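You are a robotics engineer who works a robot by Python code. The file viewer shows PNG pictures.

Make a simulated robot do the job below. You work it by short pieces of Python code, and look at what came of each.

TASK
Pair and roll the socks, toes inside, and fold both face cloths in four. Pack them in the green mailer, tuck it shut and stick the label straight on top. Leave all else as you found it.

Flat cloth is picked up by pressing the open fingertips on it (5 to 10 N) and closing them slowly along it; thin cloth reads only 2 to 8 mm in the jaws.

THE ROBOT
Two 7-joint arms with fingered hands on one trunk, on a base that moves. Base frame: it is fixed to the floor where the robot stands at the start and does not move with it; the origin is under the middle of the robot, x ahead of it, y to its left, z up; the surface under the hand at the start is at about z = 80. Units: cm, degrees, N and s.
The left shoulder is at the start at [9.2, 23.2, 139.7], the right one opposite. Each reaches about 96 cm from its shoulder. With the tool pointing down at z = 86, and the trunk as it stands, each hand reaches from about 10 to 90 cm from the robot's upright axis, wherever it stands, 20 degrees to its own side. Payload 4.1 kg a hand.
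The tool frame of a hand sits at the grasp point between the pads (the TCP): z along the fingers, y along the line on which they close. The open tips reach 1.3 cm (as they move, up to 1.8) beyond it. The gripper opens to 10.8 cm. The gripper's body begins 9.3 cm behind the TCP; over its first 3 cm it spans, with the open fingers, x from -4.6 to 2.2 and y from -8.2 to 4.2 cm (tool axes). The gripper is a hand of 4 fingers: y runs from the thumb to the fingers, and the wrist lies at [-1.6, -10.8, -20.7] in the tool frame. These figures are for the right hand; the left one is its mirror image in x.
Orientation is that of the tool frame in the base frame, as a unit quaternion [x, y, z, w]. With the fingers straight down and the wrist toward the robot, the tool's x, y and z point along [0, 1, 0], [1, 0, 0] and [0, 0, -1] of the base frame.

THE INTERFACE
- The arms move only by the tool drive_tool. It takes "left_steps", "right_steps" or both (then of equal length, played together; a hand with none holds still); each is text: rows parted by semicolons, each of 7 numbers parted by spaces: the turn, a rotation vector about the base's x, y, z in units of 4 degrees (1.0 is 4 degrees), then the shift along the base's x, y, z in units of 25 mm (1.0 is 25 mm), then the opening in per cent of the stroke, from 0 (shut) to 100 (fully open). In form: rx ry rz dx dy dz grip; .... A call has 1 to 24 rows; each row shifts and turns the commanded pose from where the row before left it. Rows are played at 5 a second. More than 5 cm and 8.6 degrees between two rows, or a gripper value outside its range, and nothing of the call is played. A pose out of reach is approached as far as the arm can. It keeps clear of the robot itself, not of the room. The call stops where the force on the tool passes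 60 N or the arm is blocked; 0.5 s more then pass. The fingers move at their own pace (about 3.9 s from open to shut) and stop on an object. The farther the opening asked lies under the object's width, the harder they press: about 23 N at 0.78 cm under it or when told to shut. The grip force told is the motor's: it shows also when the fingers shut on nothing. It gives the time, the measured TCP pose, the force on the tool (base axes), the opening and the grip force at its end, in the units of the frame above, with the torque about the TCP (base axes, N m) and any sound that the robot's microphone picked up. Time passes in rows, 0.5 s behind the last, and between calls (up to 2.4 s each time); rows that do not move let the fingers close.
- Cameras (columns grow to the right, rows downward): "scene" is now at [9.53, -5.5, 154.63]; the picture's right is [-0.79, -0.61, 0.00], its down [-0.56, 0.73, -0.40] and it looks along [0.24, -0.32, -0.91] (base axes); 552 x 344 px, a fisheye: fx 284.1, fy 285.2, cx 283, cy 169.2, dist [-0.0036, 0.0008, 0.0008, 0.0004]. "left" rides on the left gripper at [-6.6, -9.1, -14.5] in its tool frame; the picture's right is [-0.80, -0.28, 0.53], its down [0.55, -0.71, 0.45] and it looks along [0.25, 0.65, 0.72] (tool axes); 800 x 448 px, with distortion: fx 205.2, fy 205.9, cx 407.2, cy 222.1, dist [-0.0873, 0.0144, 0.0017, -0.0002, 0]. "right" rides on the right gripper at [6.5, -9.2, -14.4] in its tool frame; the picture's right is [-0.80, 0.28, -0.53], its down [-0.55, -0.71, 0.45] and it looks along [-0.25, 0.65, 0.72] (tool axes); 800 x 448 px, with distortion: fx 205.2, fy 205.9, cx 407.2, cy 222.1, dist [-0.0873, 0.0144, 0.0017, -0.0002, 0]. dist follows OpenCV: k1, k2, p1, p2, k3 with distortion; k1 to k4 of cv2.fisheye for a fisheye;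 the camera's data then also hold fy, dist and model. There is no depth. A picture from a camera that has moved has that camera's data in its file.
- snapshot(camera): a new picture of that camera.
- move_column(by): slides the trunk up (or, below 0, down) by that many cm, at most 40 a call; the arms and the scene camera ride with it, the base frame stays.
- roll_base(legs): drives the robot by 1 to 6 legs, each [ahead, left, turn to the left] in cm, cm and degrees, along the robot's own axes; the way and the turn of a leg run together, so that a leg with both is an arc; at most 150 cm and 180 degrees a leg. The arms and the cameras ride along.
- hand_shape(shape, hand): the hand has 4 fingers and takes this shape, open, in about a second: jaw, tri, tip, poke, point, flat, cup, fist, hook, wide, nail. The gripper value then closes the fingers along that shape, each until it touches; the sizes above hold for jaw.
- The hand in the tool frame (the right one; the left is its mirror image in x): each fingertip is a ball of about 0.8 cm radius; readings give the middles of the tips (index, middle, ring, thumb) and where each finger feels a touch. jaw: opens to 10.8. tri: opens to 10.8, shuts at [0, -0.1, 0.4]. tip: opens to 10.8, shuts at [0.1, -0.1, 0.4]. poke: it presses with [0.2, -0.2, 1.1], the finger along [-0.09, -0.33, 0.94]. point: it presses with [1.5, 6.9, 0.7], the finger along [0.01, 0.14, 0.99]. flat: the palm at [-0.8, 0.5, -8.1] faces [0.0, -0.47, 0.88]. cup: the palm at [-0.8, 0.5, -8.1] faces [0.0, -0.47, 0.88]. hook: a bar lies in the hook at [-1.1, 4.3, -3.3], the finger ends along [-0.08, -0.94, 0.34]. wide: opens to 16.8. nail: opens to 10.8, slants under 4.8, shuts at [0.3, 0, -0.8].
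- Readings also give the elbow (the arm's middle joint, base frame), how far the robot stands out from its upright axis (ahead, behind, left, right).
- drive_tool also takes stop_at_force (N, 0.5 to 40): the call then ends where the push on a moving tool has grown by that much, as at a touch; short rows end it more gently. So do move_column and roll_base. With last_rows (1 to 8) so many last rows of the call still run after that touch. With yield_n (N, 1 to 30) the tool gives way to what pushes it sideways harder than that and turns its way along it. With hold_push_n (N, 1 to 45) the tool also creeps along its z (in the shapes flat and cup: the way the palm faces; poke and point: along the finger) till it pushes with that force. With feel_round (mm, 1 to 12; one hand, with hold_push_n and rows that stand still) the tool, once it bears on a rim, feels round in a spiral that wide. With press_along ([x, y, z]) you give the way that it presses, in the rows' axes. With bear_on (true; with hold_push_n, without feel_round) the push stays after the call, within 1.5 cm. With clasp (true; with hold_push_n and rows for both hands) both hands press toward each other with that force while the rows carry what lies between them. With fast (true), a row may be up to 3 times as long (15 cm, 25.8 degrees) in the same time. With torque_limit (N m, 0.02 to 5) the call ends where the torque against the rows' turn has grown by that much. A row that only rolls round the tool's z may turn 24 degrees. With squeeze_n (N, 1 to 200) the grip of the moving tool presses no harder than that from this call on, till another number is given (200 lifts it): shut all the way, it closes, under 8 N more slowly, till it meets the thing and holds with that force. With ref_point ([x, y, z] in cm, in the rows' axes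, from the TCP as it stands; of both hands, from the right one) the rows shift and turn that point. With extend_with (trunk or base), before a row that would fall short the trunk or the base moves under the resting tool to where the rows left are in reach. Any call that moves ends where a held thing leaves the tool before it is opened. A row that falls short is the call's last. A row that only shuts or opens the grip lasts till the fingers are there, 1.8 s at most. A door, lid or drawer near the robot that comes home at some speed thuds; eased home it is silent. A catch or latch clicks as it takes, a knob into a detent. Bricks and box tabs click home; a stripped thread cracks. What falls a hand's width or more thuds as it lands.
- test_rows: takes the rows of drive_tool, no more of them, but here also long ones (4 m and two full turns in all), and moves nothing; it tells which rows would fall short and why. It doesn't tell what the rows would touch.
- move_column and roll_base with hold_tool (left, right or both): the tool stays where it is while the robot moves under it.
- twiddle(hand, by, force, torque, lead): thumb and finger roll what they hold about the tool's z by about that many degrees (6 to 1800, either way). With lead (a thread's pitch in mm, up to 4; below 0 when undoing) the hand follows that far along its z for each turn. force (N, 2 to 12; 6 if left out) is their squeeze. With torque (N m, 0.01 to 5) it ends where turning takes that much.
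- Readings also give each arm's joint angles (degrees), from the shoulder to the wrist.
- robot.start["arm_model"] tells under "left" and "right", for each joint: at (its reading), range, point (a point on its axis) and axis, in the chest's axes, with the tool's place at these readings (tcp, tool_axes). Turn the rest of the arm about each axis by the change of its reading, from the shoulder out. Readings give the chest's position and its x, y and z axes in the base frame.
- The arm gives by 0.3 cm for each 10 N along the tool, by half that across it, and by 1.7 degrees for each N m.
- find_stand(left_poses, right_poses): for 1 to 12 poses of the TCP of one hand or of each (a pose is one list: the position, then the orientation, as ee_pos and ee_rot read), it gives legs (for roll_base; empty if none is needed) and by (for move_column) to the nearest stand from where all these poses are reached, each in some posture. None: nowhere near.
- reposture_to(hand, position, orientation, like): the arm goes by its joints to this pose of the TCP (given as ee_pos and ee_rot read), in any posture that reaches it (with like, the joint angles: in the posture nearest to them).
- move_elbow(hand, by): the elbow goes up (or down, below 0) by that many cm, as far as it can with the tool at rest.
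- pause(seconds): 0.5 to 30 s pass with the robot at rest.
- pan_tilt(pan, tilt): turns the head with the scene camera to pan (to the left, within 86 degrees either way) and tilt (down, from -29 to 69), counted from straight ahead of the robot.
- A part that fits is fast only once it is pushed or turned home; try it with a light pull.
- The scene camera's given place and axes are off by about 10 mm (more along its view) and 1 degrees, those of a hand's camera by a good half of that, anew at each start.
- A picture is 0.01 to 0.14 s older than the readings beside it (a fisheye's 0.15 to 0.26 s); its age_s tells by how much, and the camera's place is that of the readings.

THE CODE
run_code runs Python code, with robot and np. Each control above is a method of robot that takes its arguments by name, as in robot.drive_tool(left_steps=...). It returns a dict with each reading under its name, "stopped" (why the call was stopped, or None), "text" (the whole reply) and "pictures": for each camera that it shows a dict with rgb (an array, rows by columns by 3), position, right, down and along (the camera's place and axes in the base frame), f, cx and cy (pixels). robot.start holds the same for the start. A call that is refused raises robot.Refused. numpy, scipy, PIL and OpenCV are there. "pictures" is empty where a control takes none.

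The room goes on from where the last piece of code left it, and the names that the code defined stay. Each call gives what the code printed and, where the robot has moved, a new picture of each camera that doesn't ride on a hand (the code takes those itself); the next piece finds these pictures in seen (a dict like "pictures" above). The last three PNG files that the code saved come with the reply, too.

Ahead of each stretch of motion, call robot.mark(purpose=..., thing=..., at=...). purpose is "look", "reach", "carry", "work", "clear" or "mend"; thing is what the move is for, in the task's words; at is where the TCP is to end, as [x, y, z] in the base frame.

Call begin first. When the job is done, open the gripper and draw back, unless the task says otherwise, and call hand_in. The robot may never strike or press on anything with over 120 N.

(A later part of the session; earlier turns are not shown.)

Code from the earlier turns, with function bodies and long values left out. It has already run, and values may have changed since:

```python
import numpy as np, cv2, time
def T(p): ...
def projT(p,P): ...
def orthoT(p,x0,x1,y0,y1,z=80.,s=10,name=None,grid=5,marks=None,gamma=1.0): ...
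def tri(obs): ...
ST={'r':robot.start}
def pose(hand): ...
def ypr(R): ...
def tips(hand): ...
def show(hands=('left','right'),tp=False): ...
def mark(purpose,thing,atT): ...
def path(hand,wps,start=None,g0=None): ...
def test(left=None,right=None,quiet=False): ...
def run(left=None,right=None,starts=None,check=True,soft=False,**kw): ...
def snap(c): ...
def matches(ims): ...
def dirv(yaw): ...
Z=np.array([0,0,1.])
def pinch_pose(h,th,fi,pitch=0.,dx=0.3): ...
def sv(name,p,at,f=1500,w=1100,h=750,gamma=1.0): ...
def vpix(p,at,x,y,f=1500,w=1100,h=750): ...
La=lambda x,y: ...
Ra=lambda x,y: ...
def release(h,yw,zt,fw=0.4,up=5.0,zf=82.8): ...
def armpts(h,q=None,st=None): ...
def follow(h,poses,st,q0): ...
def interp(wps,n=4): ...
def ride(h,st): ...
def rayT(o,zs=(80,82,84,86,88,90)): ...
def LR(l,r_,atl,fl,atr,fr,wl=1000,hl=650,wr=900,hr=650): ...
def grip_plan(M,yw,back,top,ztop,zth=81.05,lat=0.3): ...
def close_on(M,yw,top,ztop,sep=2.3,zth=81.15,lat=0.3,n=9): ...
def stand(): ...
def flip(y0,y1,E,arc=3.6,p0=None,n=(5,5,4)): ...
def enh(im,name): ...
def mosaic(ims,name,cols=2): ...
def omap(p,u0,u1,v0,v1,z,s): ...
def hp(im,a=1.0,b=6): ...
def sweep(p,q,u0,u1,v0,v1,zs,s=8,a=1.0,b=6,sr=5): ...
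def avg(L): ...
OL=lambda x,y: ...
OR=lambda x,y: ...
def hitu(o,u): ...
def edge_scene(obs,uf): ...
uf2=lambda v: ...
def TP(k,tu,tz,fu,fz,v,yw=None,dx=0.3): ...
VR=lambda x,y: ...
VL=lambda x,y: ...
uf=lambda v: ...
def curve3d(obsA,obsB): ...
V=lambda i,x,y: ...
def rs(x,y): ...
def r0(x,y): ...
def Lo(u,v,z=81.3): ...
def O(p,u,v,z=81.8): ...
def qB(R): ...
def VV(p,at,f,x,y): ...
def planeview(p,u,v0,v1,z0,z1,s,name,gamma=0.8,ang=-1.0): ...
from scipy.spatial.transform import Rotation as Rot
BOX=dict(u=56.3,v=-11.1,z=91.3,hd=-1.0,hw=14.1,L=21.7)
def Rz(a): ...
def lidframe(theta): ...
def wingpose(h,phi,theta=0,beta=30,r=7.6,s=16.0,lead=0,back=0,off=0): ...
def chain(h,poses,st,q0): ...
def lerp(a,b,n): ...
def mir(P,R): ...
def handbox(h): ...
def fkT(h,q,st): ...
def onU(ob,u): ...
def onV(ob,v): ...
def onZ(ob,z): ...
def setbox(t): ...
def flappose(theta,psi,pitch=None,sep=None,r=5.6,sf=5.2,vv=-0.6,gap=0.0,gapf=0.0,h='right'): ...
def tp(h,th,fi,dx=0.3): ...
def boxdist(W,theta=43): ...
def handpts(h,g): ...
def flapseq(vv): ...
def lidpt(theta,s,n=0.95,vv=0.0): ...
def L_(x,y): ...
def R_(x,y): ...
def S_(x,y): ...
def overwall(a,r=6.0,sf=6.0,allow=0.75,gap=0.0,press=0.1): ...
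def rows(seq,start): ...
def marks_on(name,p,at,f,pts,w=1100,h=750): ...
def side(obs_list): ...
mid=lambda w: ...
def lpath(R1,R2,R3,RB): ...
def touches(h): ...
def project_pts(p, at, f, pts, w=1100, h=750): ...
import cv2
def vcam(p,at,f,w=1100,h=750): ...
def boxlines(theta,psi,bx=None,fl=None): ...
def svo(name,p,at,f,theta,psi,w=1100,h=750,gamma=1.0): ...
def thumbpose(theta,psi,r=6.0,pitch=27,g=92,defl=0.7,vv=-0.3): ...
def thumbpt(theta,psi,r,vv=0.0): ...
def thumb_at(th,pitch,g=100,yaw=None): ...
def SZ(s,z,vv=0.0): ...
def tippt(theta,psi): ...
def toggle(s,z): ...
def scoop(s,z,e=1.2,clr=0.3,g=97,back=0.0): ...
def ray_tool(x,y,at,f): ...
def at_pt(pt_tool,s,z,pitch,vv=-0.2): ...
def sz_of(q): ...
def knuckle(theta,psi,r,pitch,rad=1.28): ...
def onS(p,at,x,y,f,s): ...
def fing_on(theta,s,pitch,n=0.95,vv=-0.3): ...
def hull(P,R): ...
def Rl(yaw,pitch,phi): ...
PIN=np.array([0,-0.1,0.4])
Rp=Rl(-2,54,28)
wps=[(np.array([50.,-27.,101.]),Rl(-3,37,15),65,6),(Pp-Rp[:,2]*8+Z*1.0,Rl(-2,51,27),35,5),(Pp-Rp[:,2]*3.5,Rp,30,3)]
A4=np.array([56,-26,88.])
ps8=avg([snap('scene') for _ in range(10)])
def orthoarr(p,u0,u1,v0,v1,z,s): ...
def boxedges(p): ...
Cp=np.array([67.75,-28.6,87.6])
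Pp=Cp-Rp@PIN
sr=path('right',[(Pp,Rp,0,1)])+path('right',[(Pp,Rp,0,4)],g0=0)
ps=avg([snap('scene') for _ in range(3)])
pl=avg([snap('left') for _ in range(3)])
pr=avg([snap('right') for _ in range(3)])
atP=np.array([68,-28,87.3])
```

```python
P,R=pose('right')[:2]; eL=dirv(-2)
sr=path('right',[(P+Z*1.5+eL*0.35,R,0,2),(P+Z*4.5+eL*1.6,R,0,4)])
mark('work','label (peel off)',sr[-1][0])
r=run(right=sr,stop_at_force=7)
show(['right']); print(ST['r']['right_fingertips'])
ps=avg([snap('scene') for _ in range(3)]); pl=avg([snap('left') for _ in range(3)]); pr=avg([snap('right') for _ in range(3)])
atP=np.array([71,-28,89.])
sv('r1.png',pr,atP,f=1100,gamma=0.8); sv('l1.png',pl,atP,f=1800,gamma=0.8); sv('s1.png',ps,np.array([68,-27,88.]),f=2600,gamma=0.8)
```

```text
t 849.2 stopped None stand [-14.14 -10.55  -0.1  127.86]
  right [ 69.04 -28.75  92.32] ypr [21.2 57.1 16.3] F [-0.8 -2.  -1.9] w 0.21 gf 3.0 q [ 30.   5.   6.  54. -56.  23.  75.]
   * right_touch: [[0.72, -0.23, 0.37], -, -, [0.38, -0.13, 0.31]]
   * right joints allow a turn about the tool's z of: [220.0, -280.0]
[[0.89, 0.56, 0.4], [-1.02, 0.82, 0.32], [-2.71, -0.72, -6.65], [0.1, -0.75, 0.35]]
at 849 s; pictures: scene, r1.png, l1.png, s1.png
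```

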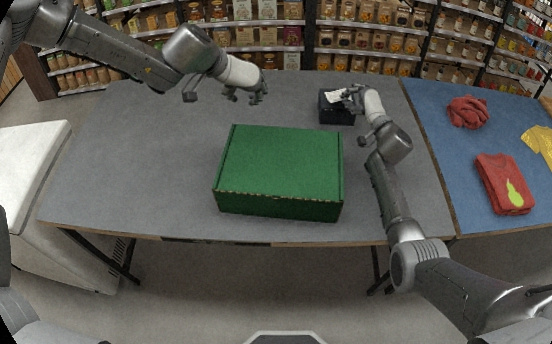

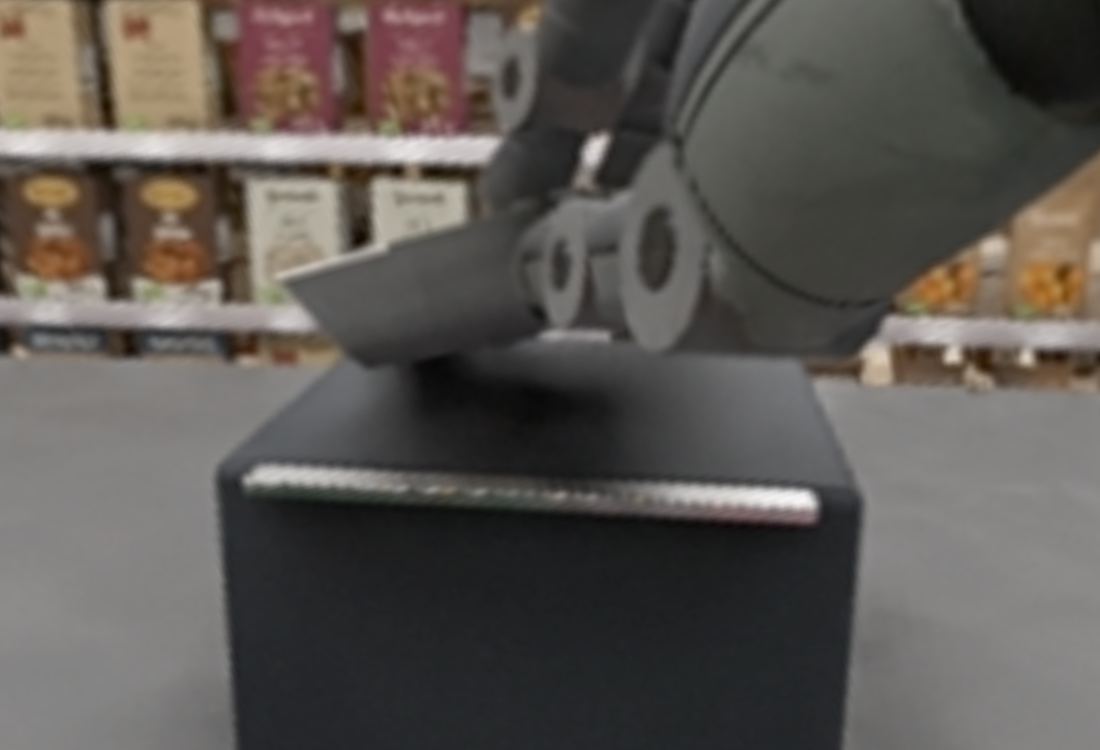

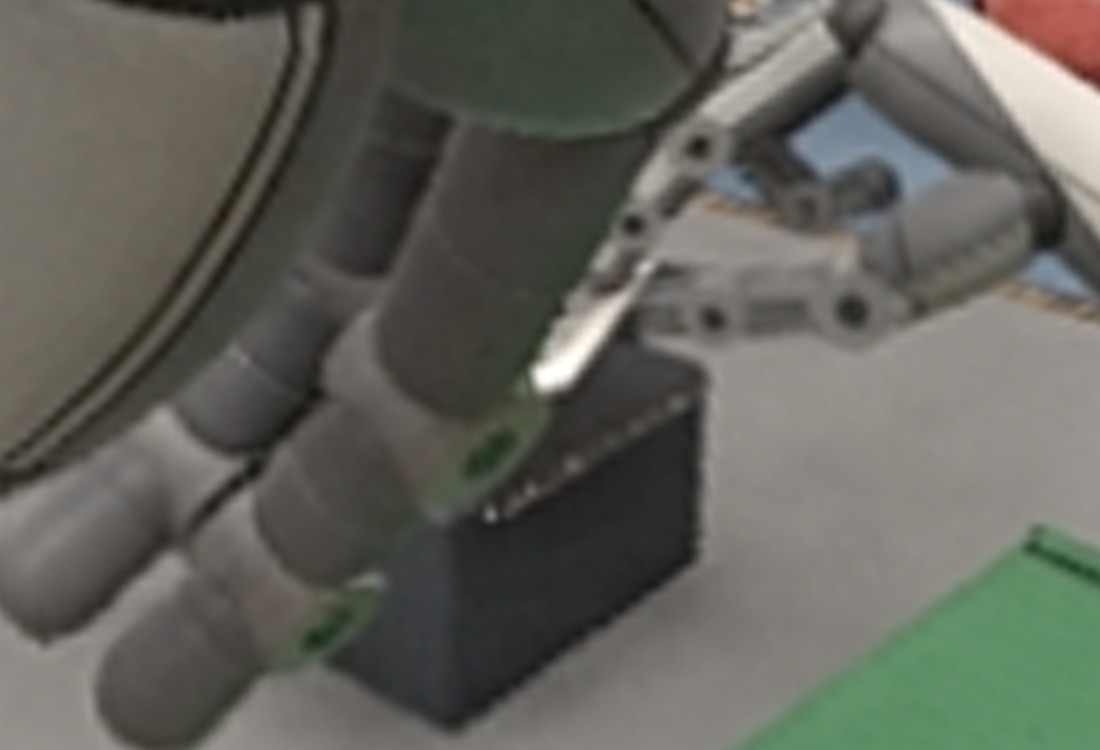

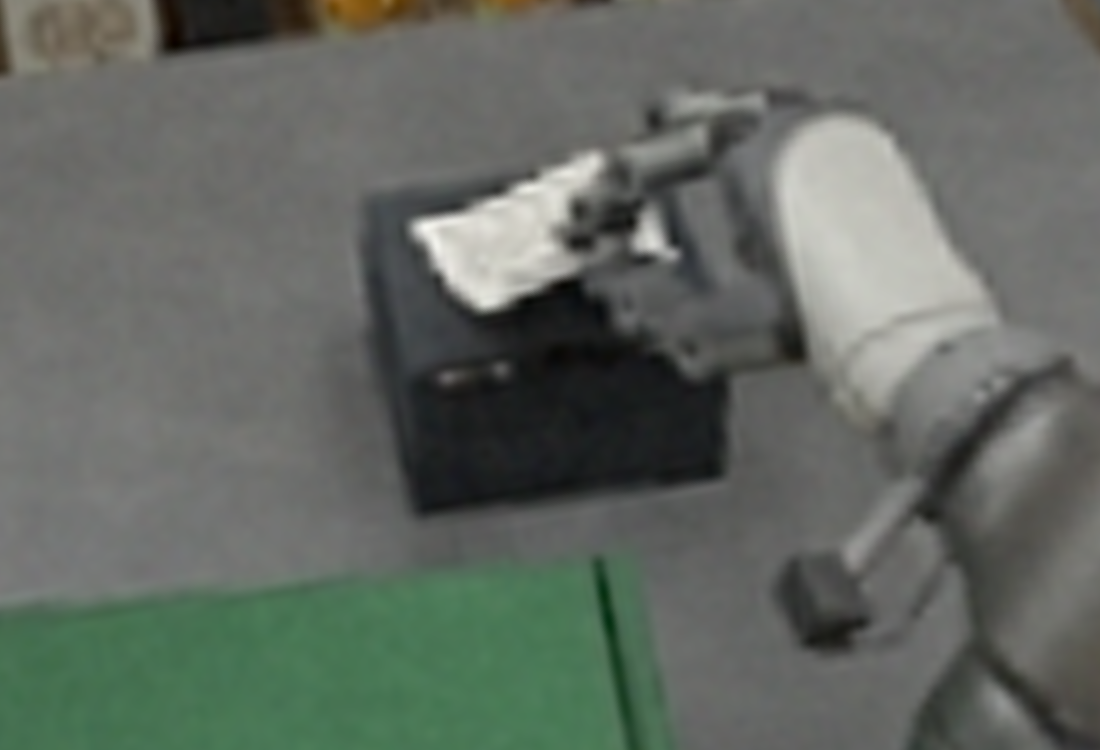

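```python
P,R=pose('right')[:2]
sr=path('right',[(P+Z*4.0+eL*1.0,R,0,3),(P+Z*9.5+eL*0.0,R,0,3),(np.array([63.,-25.,104.5]),R,0,4)])
mark('carry','label',sr[-1][0])
r=run(right=sr)
show(['right']); print(ST['r']['right_fingertips'])
ps=avg([snap('scene') for _ in range(4)]); pl=avg([snap('left') for _ in range(3)]); pr=avg([snap('right') for _ in range(3)])
atP=np.array([67,-24.5,102.])
sv('r1.png',pr,atP,f=1100,gamma=0.8); sv('l1.png',pl,atP,f=1100,gamma=0.8); sv('s1.png',ps,atP,f=2600,gamma=0.8)
```

```text
t 851.7 stopped None stand [-14.17 -10.63  -0.1  127.89]
  right [ 62.97 -25.13 104.56] ypr [21.2 57.4 16.2] F [ 0.6 -0.9 -1. ] w 0.0 gf 4.8 q [ 30.  36. -36.  85. -60. -15. 122.]
   * right_touch: [[0.73, -0.06, 0.32], [-0.52, 0.17, 0.69], -, [0.38, -0.16, 0.39]]
   * right joints allow a turn about the tool's z of: [180.0, -290.0]
[[0.87, 0.42, 0.39], [-1.01, 0.62, 0.31], [-2.67, -0.46, -7.12], [0.1, -0.73, 0.29]]
at 852 s; pictures: scene, r1.png, l1.png, s1.png
```

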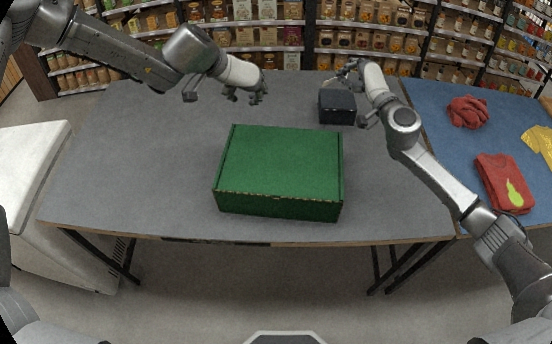

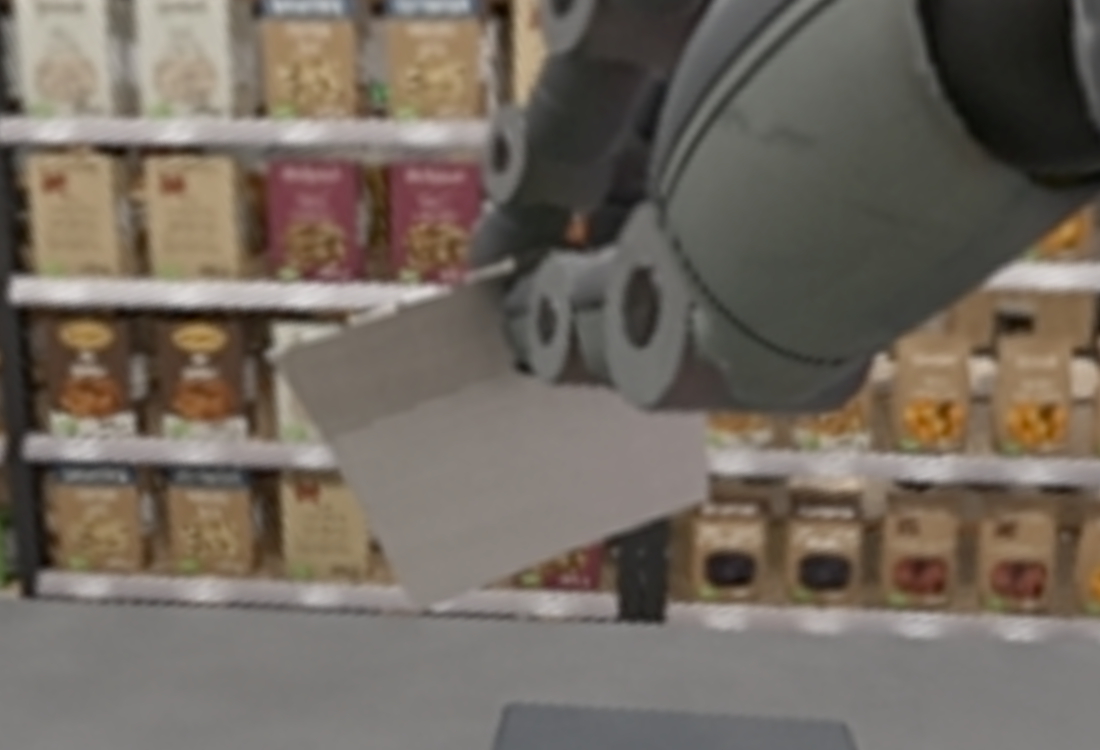

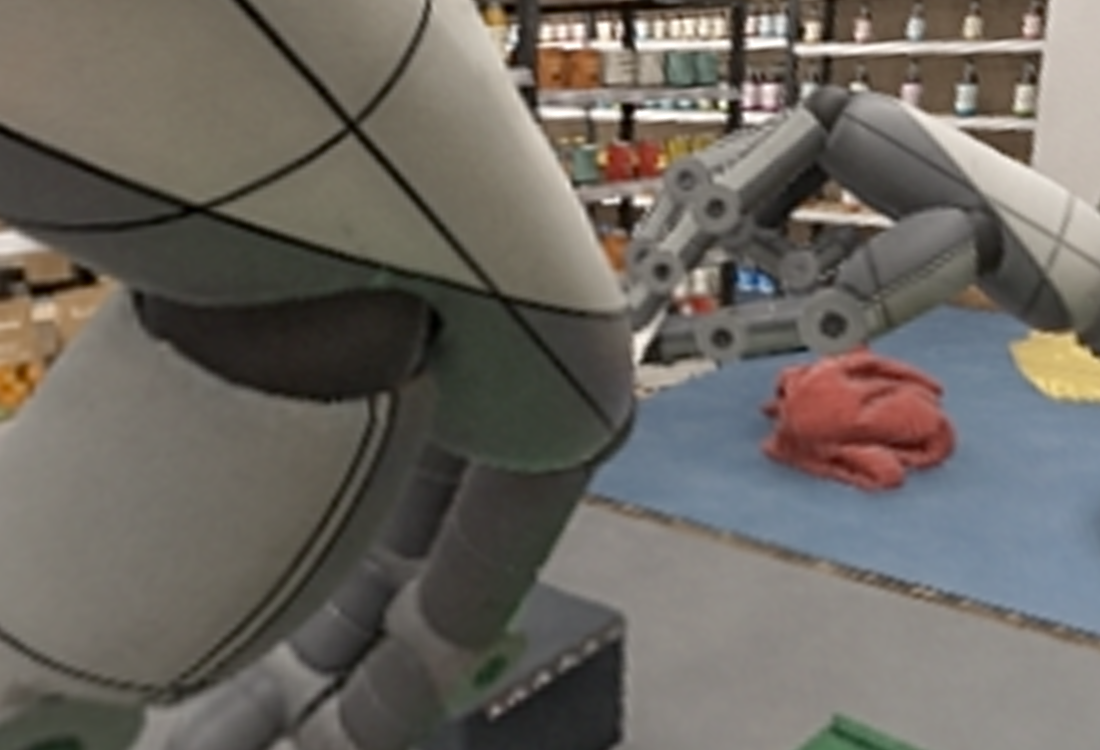

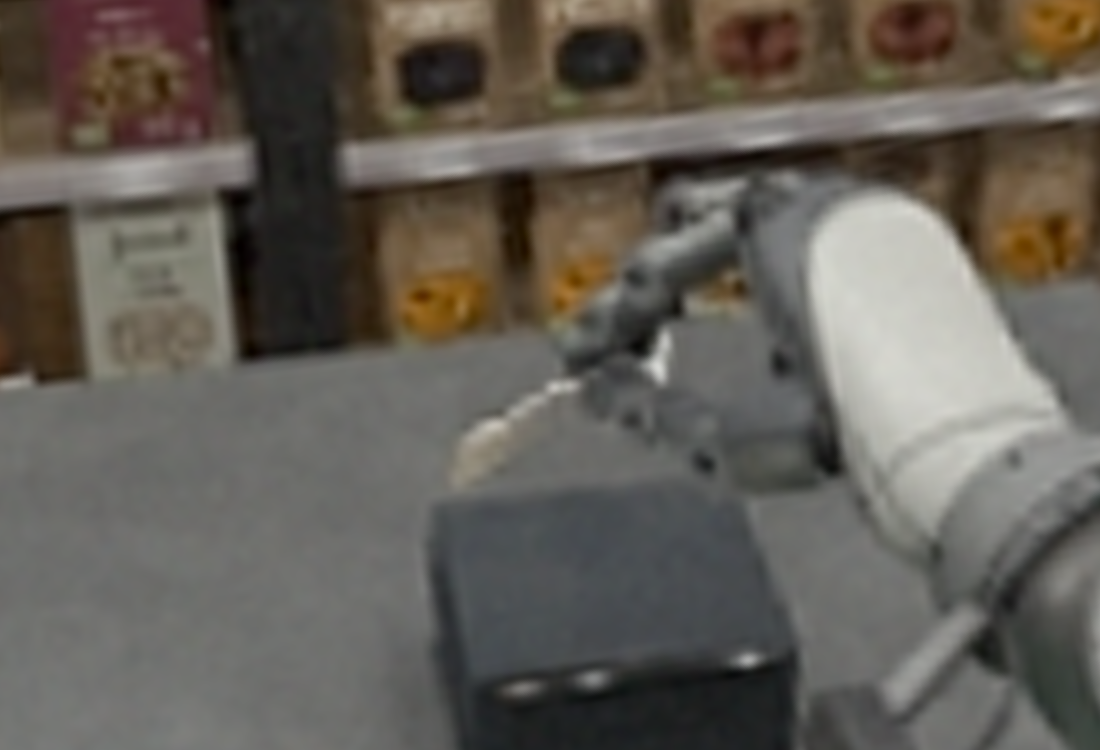

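```python
from scipy.optimize import least_squares as lsq
P,R=pose('right')[:2]
pjr=vcam(pr,atP,1100); pjs=vcam(ps,atP,2600)
pinch=P+R@np.array([0.45,-0.13,0.36])
def labpts(x,ab):
    Rm=Rot.from_rotvec(x[3:6]).as_matrix(); k=x[6]
    out=[]
    for a,b in ab:   # a along from the near edge, b to the left
        out.append(x[:3]+Rm@np.array([a,b,-0.5*k*a*a]))
    return np.array(out),Rm
def ldist(q,a,b):
    d=(b-a)/np.linalg.norm(b-a); return d[0]*(q-a)[1]-d[1]*(q-a)[0]
def resid(x):
    Q,Rm=labpts(x,[(0,4),(12,4),(12,-4),(0,-4),(8,-4),(4,4)])
    q=pjr(Q); s_=pjs(Q)
    r_=list(q[0]-[280,357])+list(q[1]-[420,605])+list(q[2]-[708,497])+[ldist(np.array([480,275.]),q[0],q[3]),ldist(np.array([705,420.]),q[2],q[4]),ldist(np.array([330,437.]),q[0],q[5])]
    r_+=list(0.3*(s_[1]-[456,488]))+[0.3*ldist(np.array([560,388.]),s_[0],s_[3])]
    loc=Rm.T@(pinch-x[:3]); r_+=[loc[2]*40,(loc[0]-1.1)*12,(loc[1]+0.2)*8,x[6]*200]
    return r_
x0=np.r_[pinch-dirv(-2)*1.0,Rot.from_euler('ZYX',[0,35,-20],degrees=True).as_rotvec(),0.0]
sol=lsq(resid,x0); x=sol.x; Q,Rm=labpts(x,[(0,4),(12,4),(12,-4),(0,-4)])
print(np.round(sol.fun,1)); print('ZYX',Rot.from_matrix(Rm).as_euler('ZYX',degrees=True).round(1),'curv',x[6]); print(Q.round(2)); print('pinch in label',(Rm.T@(pinch-x[:3])).round(2))
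LAB_R=R.T@Rm; LAB_O=R.T@(x[:3]-P); LAB_K=x[6]
print(LAB_R.round(2),LAB_O.round(2))
```

```text
[-1.5 -3.7 -2.5  3.8  1.4 -5.4 -4.8 -4.2 -0.7 -8.7  4.2 -1.  -1.7 -3.7 -0.3  7.1]
ZYX [  4.5  30.9 -21.7] curv 0.03553509349797979
[[ 61.24 -20.74 103.49]
 [ 70.36 -20.96  95.3 ]
 [ 72.46 -28.26  97.83]
 [ 63.33 -28.03 106.03]]
pinch in label [ 0.79 -0.23 -0.04]
[[-0.38  0.82  0.43]
 [ 0.09 -0.43  0.9 ]
 [ 0.92  0.38  0.09]] [ 0.96 -0.26 -0.28]
at 852 s; pictures: none, as the robot has not moved
```

```python
H,es,nl,ev=lidframe(90)
PIN_T=np.array([0.45,-0.13,0.36])
def labpose(beta,s_pin,z_pin,vv=-0.23,hd=-6.0,roll=0.0):
    Rm=Rot.from_euler('ZYX',[hd,beta,roll],degrees=True).as_matrix(); R=Rm@LAB_R.T
    return SZ(s_pin,z_pin,vv)-R@PIN_T,R
def labcorners(P,R,k=None):
    k=LAB_K if k is None else k
    return np.array([P+R@(LAB_O+LAB_R@np.array([a,b,-0.5*k*a*a])) for a,b in [(0,4),(12,4),(12,-4),(0,-4)]])
def svz(q): return np.array([(q-H)@es,(q-H)@ev,q[2]]).round(1)
pts={'thtip':(0.1,-0.73,0.3),'thdist':(-0.1,-2.0,-1.7),'thmid':(-0.6,-4.0,-4.6),'thbase':(-1,-8.2,-9.3),'thbaseR':(-4.6,-8.2,-9.3),'cam':(6.5,-9.2,-14.4),'wrist':(-1.6,-10.8,-20.7)}
for beta in (25,32,40,48):
    P_,R_h=labpose(beta,16.2,93.0)
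    print(beta,np.round(ypr(R_h),0),{k:svz(P_+R_h@np.array(v)).tolist() for k,v in pts.items()},'far',svz(labcorners(P_,R_h)[1]))
```

```text
25 [ 5. 69. 33.] {'thtip': [16.5, -0.3, 92.4], 'thdist': [18.8, -0.7, 91.9], 'thmid': [22.1, -1.3, 90.9], 'thbase': [28.1, -1.6, 88.9], 'thbaseR': [27.5, -4.5, 86.9], 'cam': [34.2, 3.1, 93.8], 'wrist': [39.2, -5.3, 90.0]} far [ 7.1  4.  86. ]
32 [ 1. 60. 34.] {'thtip': [16.5, -0.3, 92.4], 'thdist': [18.9, -0.7, 92.2], 'thmid': [22.3, -1.3, 91.7], 'thbase': [28.5, -1.6, 90.4], 'thbaseR': [28.2, -4.5, 88.3], 'cam': [34.0, 3.1, 96.0], 'wrist': [39.4, -5.3, 92.8]} far [ 8.   4.  84.9]
40 [-5. 51. 35.] {'thtip': [16.6, -0.3, 92.5], 'thdist': [19.0, -0.7, 92.6], 'thmid': [22.5, -1.3, 92.5], 'thbase': [28.8, -1.6, 92.1], 'thbaseR': [28.7, -4.5, 90.0], 'cam': [33.4, 3.1, 98.4], 'wrist': [39.2, -5.3, 96.0]} far [ 9.2  4.  83.9]
48 [-11.  41.  35.] {'thtip': [16.7, -0.3, 92.5], 'thdist': [19.0, -0.7, 93.0], 'thmid': [22.5, -1.3, 93.4], 'thbase': [28.8, -1.6, 93.8], 'thbaseR': [29.0, -4.5, 91.8], 'cam': [32.5, 3.1, 100.8], 'wrist': [38.5, -5.3, 99.2]} far [10.6  4.  83. ]
at 852 s; pictures: none, as the robot has not moved
```

```python
P1,R1=labpose(32,13.0,102.0)
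print(P1.round(1),[svz(q) for q in labcorners(P1,R1)])
P,R=pose('right')[:2]
Rm_=Rot.from_matrix([R,R1]).mean().as_matrix()
sr=path('right',[(np.array([53.,-18.,105.]),Rm_,0,4),(P1+Z*1.0,R1,0,4),(P1,R1,0,1)])
P2,R2=labpose(42,15.9,92.9)
print(test(right=sr+path('right',[(P2,R2,0,5)],start=(P1,R1),g0=0)))
mark('carry','label',P1)
r=run(right=sr)
show(); print(ST['r']['right_fingertips'],'elbow',np.round(T(np.array(ST['r']['right_elbow'])),1))
ps=avg([snap('scene') for _ in range(6)]); pl=avg([snap('left') for _ in range(3)]); pr=avg([snap('right') for _ in range(3)])
atP=SZ(8,96)
sv('r1.png',pr,atP,f=800,gamma=0.8); sv('l1.png',pl,atP,f=700,gamma=0.8); sv('s1.png',ps,atP,f=2000,gamma=0.8)
```

```text
[ 43.8 -10.3 102. ] [array([ 13.6,   4. , 102.5]), array([ 4.8,  4. , 93.9]), array([ 4.8, -4. , 93.9]), array([ 13.6,  -4. , 102.5])]
TEST(14 of 14 rows): every row is in reach
True
t 854.0 stopped None stand [-14.2  -10.55  -0.1  127.86]
  left [ 56.02   0.13 101.94] ypr [-88.   -7.8  28.1] F [-2.   0.2  0. ] w 2.77 gf 0.0 q [ 106.   48. -134.   98.   10.   -0.   59.]
  right [ 43.79 -10.24 102.  ] ypr [ 0.4 60.1 34.3] F [-0.8 -2.9 -0.5] w 0.0 gf 3.2 q [ 14.  12. -54. 105. -72. -64. 114.]
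   * right_touch: [[0.68, -0.15, 0.27], -, -, [0.54, -0.12, 0.47]]
   * right joints allow a turn about the tool's z of: [40.0, -230.0]
[[1.09, 0.44, 0.42], [-0.99, 0.67, 0.51], [-2.7, -0.61, -6.77], [0.1, -0.73, 0.29]] elbow [  3.9 -39.3  91.5]
at 854 s; pictures: scene, r1.png, l1.png, s1.png
```

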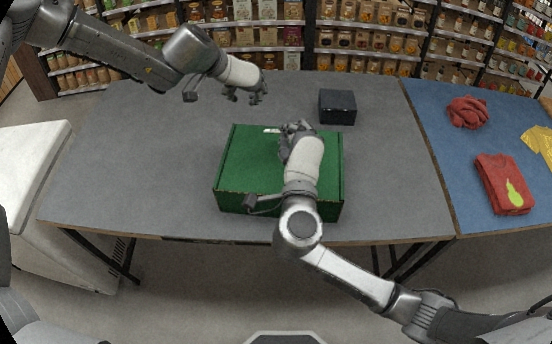

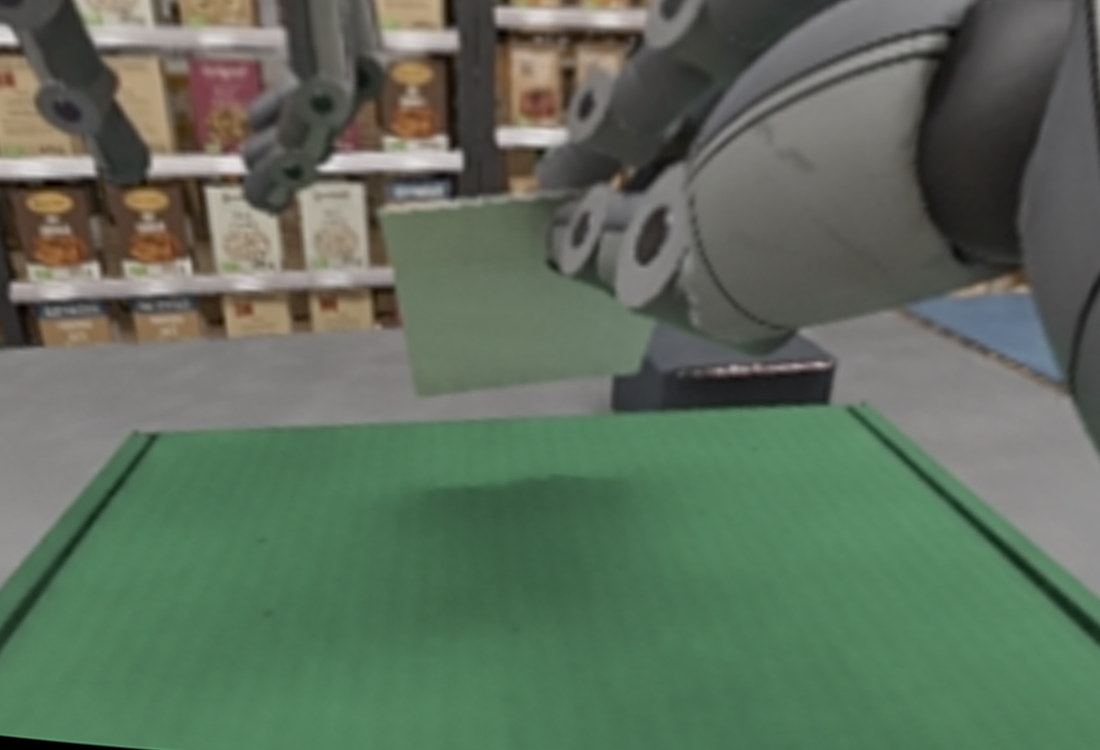

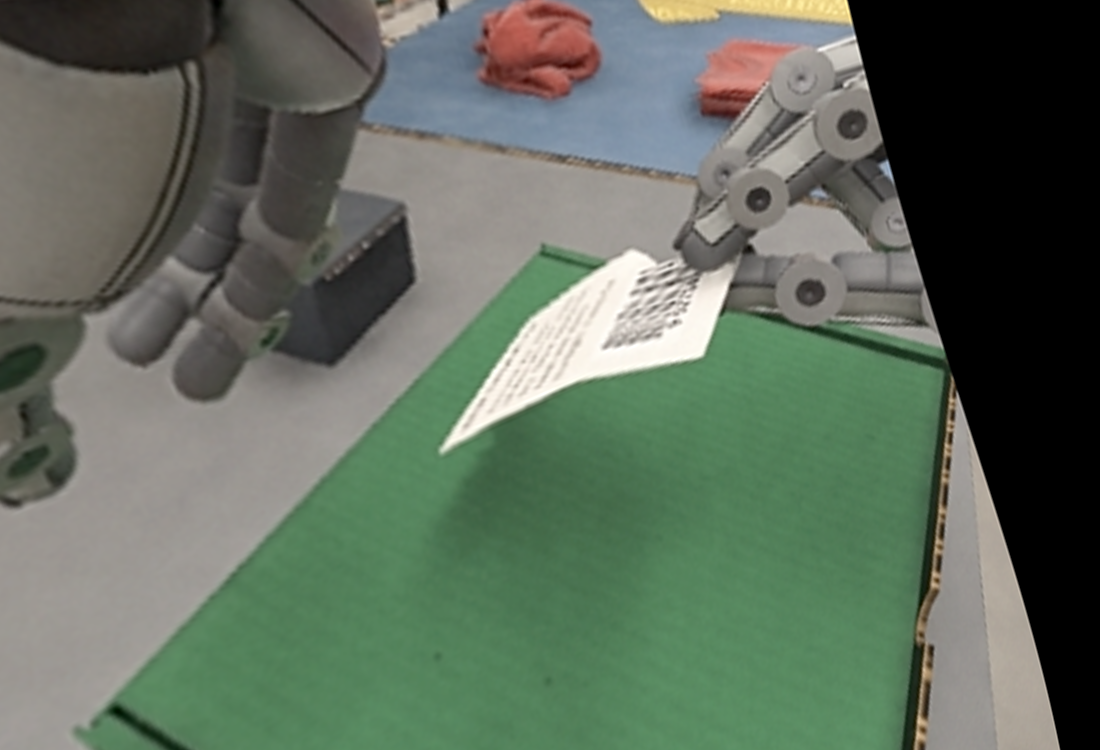

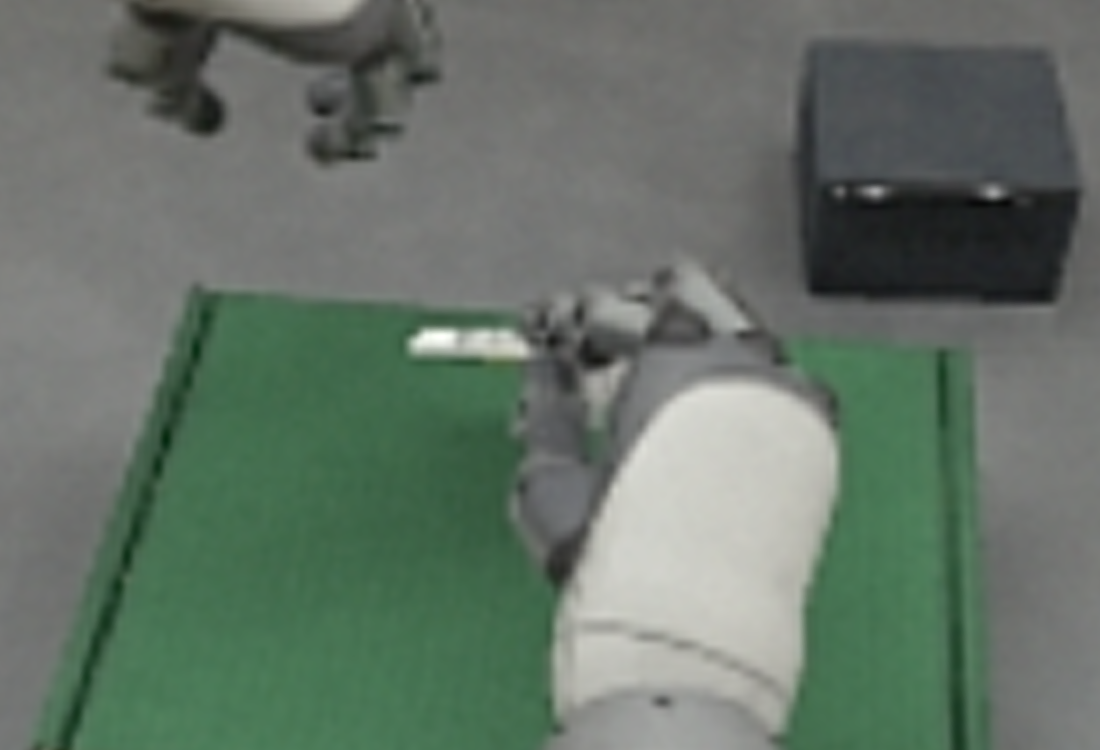

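```python
P,R=pose('right')[:2]
pjr=vcam(pr,atP,800); pjl=vcam(pl,atP,700); pjs=vcam(ps,atP,2000)
print('NL',svz(tri([vpix(pr,atP,381,211,800),vpix(pl,atP,703,357,700)])[0]),'FL',svz(tri([vpix(pr,atP,417,395,800),vpix(pl,atP,441,455,700)])[0]),'FR',svz(tri([vpix(pr,atP,639,372,800),vpix(pl,atP,525,325,700)])[0]))
def chainpts(x):
    Rm=Rot.from_rotvec(x[3:6]).as_matrix(); a=np.cumsum([0,x[6],x[7]])
    c=[np.zeros(3)]
    for t in a: c.append(c[-1]+4*np.array([np.cos(t),0,-np.sin(t)]))
    c=np.array(c); Lp=(c+[0,4,0])@Rm.T+x[:3]; Rp_=(c-[0,4,0])@Rm.T+x[:3]
    return Lp,Rp_,Rm
def resid(x):
    Lp,Rp_,Rm=chainpts(x); dr,dl=x[8:10],x[10:12]
    a,b=pjr(Lp)+dr,pjr(Rp_)+dr; c,d=pjl(Lp)+dl,pjl(Rp_)+dl; e,f=pjs(Lp),pjs(Rp_)
    r_=list(a[0]-[381,211])+list(a[3]-[417,395])+list(b[3]-[639,372])+[ldist(np.array([560,196.]),a[0],b[0]),ldist(np.array([654,322.]),b[3],b[2])]
    r_+=list(c[0]-[703,357])+list(c[1]-[577,382])+list(c[3]-[441,455])+list(d[1]-[632,250])+list(0.5*(d[3]-[525,325]))+[ldist(np.array([735,272.]),c[0],d[0])]
    r_+=list(0.2*(e[0]-[408,350]))
    loc=Rm.T@(P+R@PIN_T-x[:3]); r_+=[loc[2]*20]+list(x[8:12]*0.35)
    return r_
x0=np.r_[P+R@LAB_O,Rot.from_matrix(R@LAB_R).as_rotvec(),0.2,0.1,0,0,0,0]
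sol=lsq(resid,x0); x=sol.x; Lp,Rp_,Rm=chainpts(x)
print(np.round(sol.fun,1)); print('ZYX',Rot.from_matrix(Rm).as_euler('ZYX',degrees=True).round(1),'hinges',np.degrees(x[6:8]).round(1),'offs',x[8:].round(1))
print([svz(q).tolist() for q in Lp]); print([svz(q).tolist() for q in Rp_]); print('pinch in label',(Rm.T@(P+R@PIN_T-x[:3])).round(2))
# the box as these cameras see it
for nm,p_,f_,pp in [('right',pr,800,[(137,432),(865,403)]),('left',pl,700,[(75,730),(543,245)])]:
    q=[onZ(vpix(p_,atP,a,b,f_),91.05) for a,b in pp]; print(nm,[svz(t).tolist() for t in q],np.degrees(np.arctan2(-(q[0]-q[1])[0],(q[0]-q[1])[1])).round(2))
```

```text
NL [ 14.    4.1 102.2] FL [ 5.9  4.2 94.7] FR [ 5.1 -3.5 94.9]
[  6.3  -1.1  -7.9  -1.    6.4  -1.5  -3.2   4.6  -0.5  -2.   -8.3   7.4  -2.7   6.7  15.5 -10.7   1.8  -1.3   3.7  -1.    2.3   2.2  -1.3   2.1
  -3.5   1.5]
ZYX [-2.8 34.6 -2.1] hinges [-19.4  64.4] offs [ -3.6   6.1 -10.1   4.4]
[[14.2, 3.9, 102.3], [10.9, 4.1, 100.1], [7.0, 4.4, 99.0], [6.3, 4.3, 95.1]]
[[13.6, -4.0, 102.6], [10.3, -3.9, 100.3], [6.4, -3.6, 99.2], [5.7, -3.7, 95.3]]
pinch in label [ 0.93 -0.16  0.11]
right [[-0.1, 15.8, 91.0], [0.4, -14.7, 91.0]] -6.96
left [[-0.2, 15.5, 91.0], [0.1, -15.2, 91.0]] -6.53
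at 854 s; pictures: none, as the robot has not moved
```

```python
pl=avg([snap('left') for _ in range(8)]); pr=avg([snap('right') for _ in range(8)]); ps=avg([snap('scene') for _ in range(12)])
atZ=SZ(9.5,99,0.5)
sv('r1.png',pr,atZ,f=1700,gamma=0.9); sv('l1.png',pl,atZ,f=1700,gamma=1.6); sv('s1.png',ps,atZ,f=5000,gamma=1.0)
```

```text
at 854 s; pictures: r1.png, l1.png, s1.png
```

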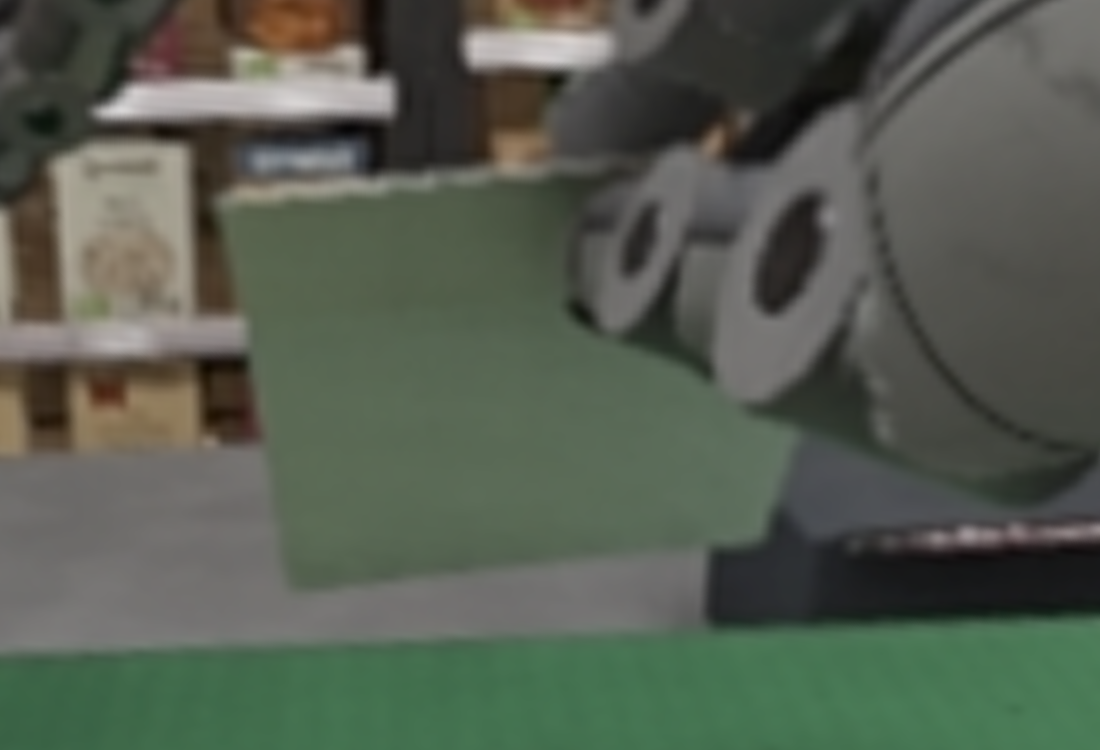

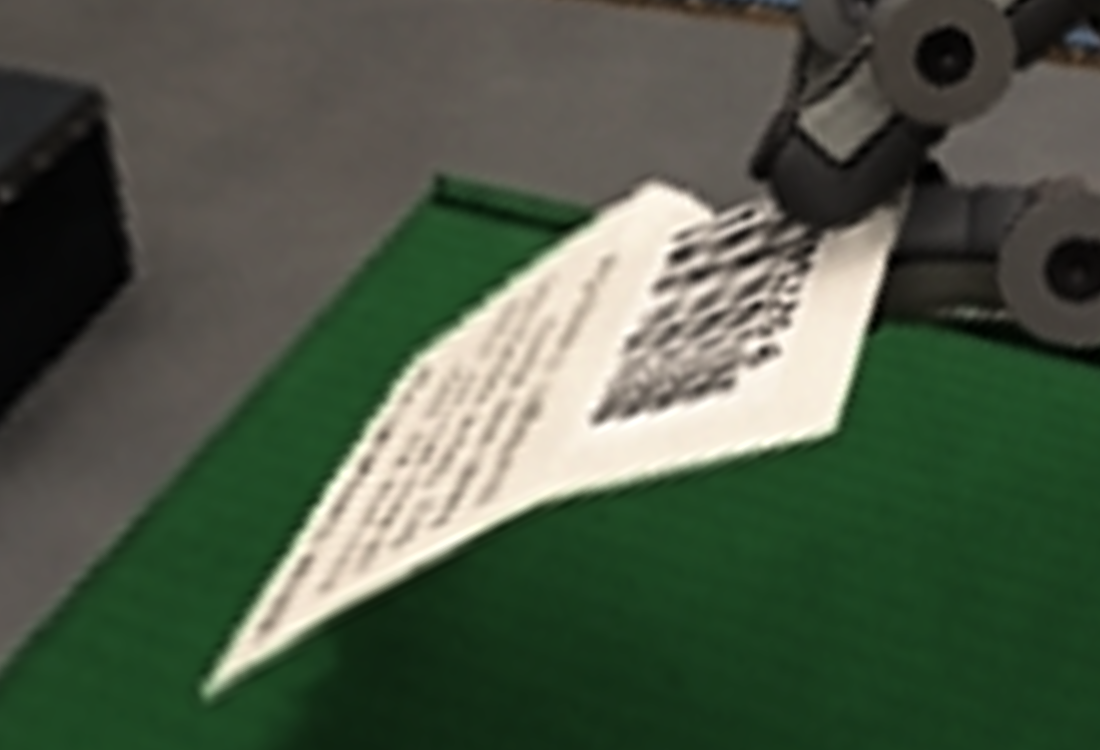

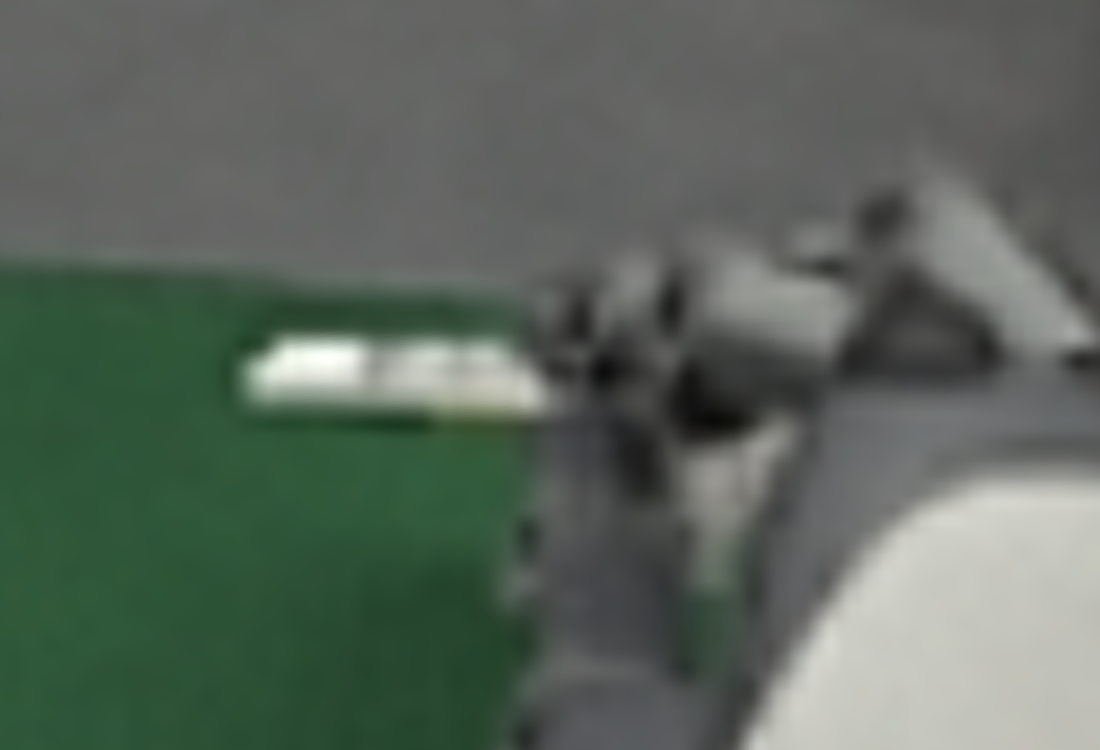

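```python
def fq(q): return np.array([(q-H)@es,(q-H)@ev,q[2]])
cs={}
for nm,a,b in [('NL',(218,202),(835,432)),('FL',(291,591),(203,698)),('FR',(763,541),(417,357))]:
    t=tri([vpix(pr,atZ,*a,1700),vpix(pl,atZ,*b,1700)]); cs[nm]=fq(t[0]); print(nm,cs[nm].round(2),t[1])
w=cs['FL']-cs['FR']; l=cs['FL']-cs['NL']; print('width',np.linalg.norm(w),'len',np.linalg.norm(l),'angle',np.degrees(np.arccos(w@l/np.linalg.norm(w)/np.linalg.norm(l))))
print('far edge heading err',np.degrees(np.arctan2(w[0],w[1])),'roll',np.degrees(np.arctan2(w[2],w[1])))
# the same triangulation on the mailer's own rear corners, as a check of the two cameras
for nm,a,b in [('BL',(137,432),(75,730)),('BR',(865,403),(543,245))]:
    t=tri([vpix(pr,atP,*a,800),vpix(pl,atP,*b,700)]); print(nm,fq(t[0]).round(2),t[1])
```

```text
NL [ 14.01   4.16 102.18] [0.06, 0.06]
FL [ 5.77  4.12 94.63] [0.13, 0.13]
FR [ 5.39 -3.47 95.09] [0.19, 0.19]
width 7.610944292721109 len 11.179170649359472 angle 89.9381923560175
far edge heading err 2.8152681317077177 roll -3.4810015359187423
BL [ 0.08 15.62 91.22] [0.14, 0.14]
BR [  0.25 -14.86  91.1 ] [0.14, 0.14]
at 854 s; pictures: none, as the robot has not moved
```

```python
P,R=pose('right')[:2]
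Rc=Rot.from_rotvec(np.radians(-3.0)*Z).as_matrix()@Rot.from_rotvec(np.radians(3.6)*dirv(-6)).as_matrix()@R
def laypose(s,z,dbeta=0.0,vv=-0.55):
    R_=Rot.from_rotvec(np.radians(dbeta)*ev).as_matrix()@Rc
    return SZ(s,z,vv)-R_@PIN_T,R_,0
print(svz(P+R@PIN_T))
wps=[laypose(12.75,99.3)+(3,),laypose(12.75,98.05)+(2,),laypose(13.8,96.85,-2)+(2,),laypose(14.85,95.1,1)+(3,)]
sr=path('right',wps); print(test(right=sr))
mark('carry','label',sr[-1][0])
r=run(right=sr)
show(['right']); print(ST['r']['right_fingertips'])
ps=avg([snap('scene') for _ in range(6)]); pl=avg([snap('left') for _ in range(4)]); pr=avg([snap('right') for _ in range(4)])
atZ=SZ(10,92,0.0)
sv('r1.png',pr,atZ,f=1300,gamma=0.9); sv('l1.png',pl,atZ,f=1100,gamma=1.0); sv('s1.png',ps,atZ,f=2500,gamma=1.0)
```

```text
[ 13.   -0.2 102. ]
TEST(10 of 10 rows): every row is in reach
True
t 857.2 stopped None stand [-14.26 -10.51  -0.1  127.86]
  right [ 41.91 -10.44  95.07] ypr [-3.  59.3 38.3] F [ 0.8 -2.4 -0.2] w 0.0 gf 2.8 q [ 10.  11. -55.  96. -81. -65. 129.]
   * right_touch: [[0.58, -0.17, 0.28], [-0.44, 0.26, 0.75], -, [0.48, -0.04, 0.41]]
   * right joints allow a turn about the tool's z of: [40.0, -240.0]
[[0.97, 0.45, 0.38], [-1.0, 0.57, 0.4], [-2.69, -0.72, -6.62], [0.1, -0.73, 0.29]]
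at 857 s; pictures: scene, r1.png, l1.png, s1.png
```

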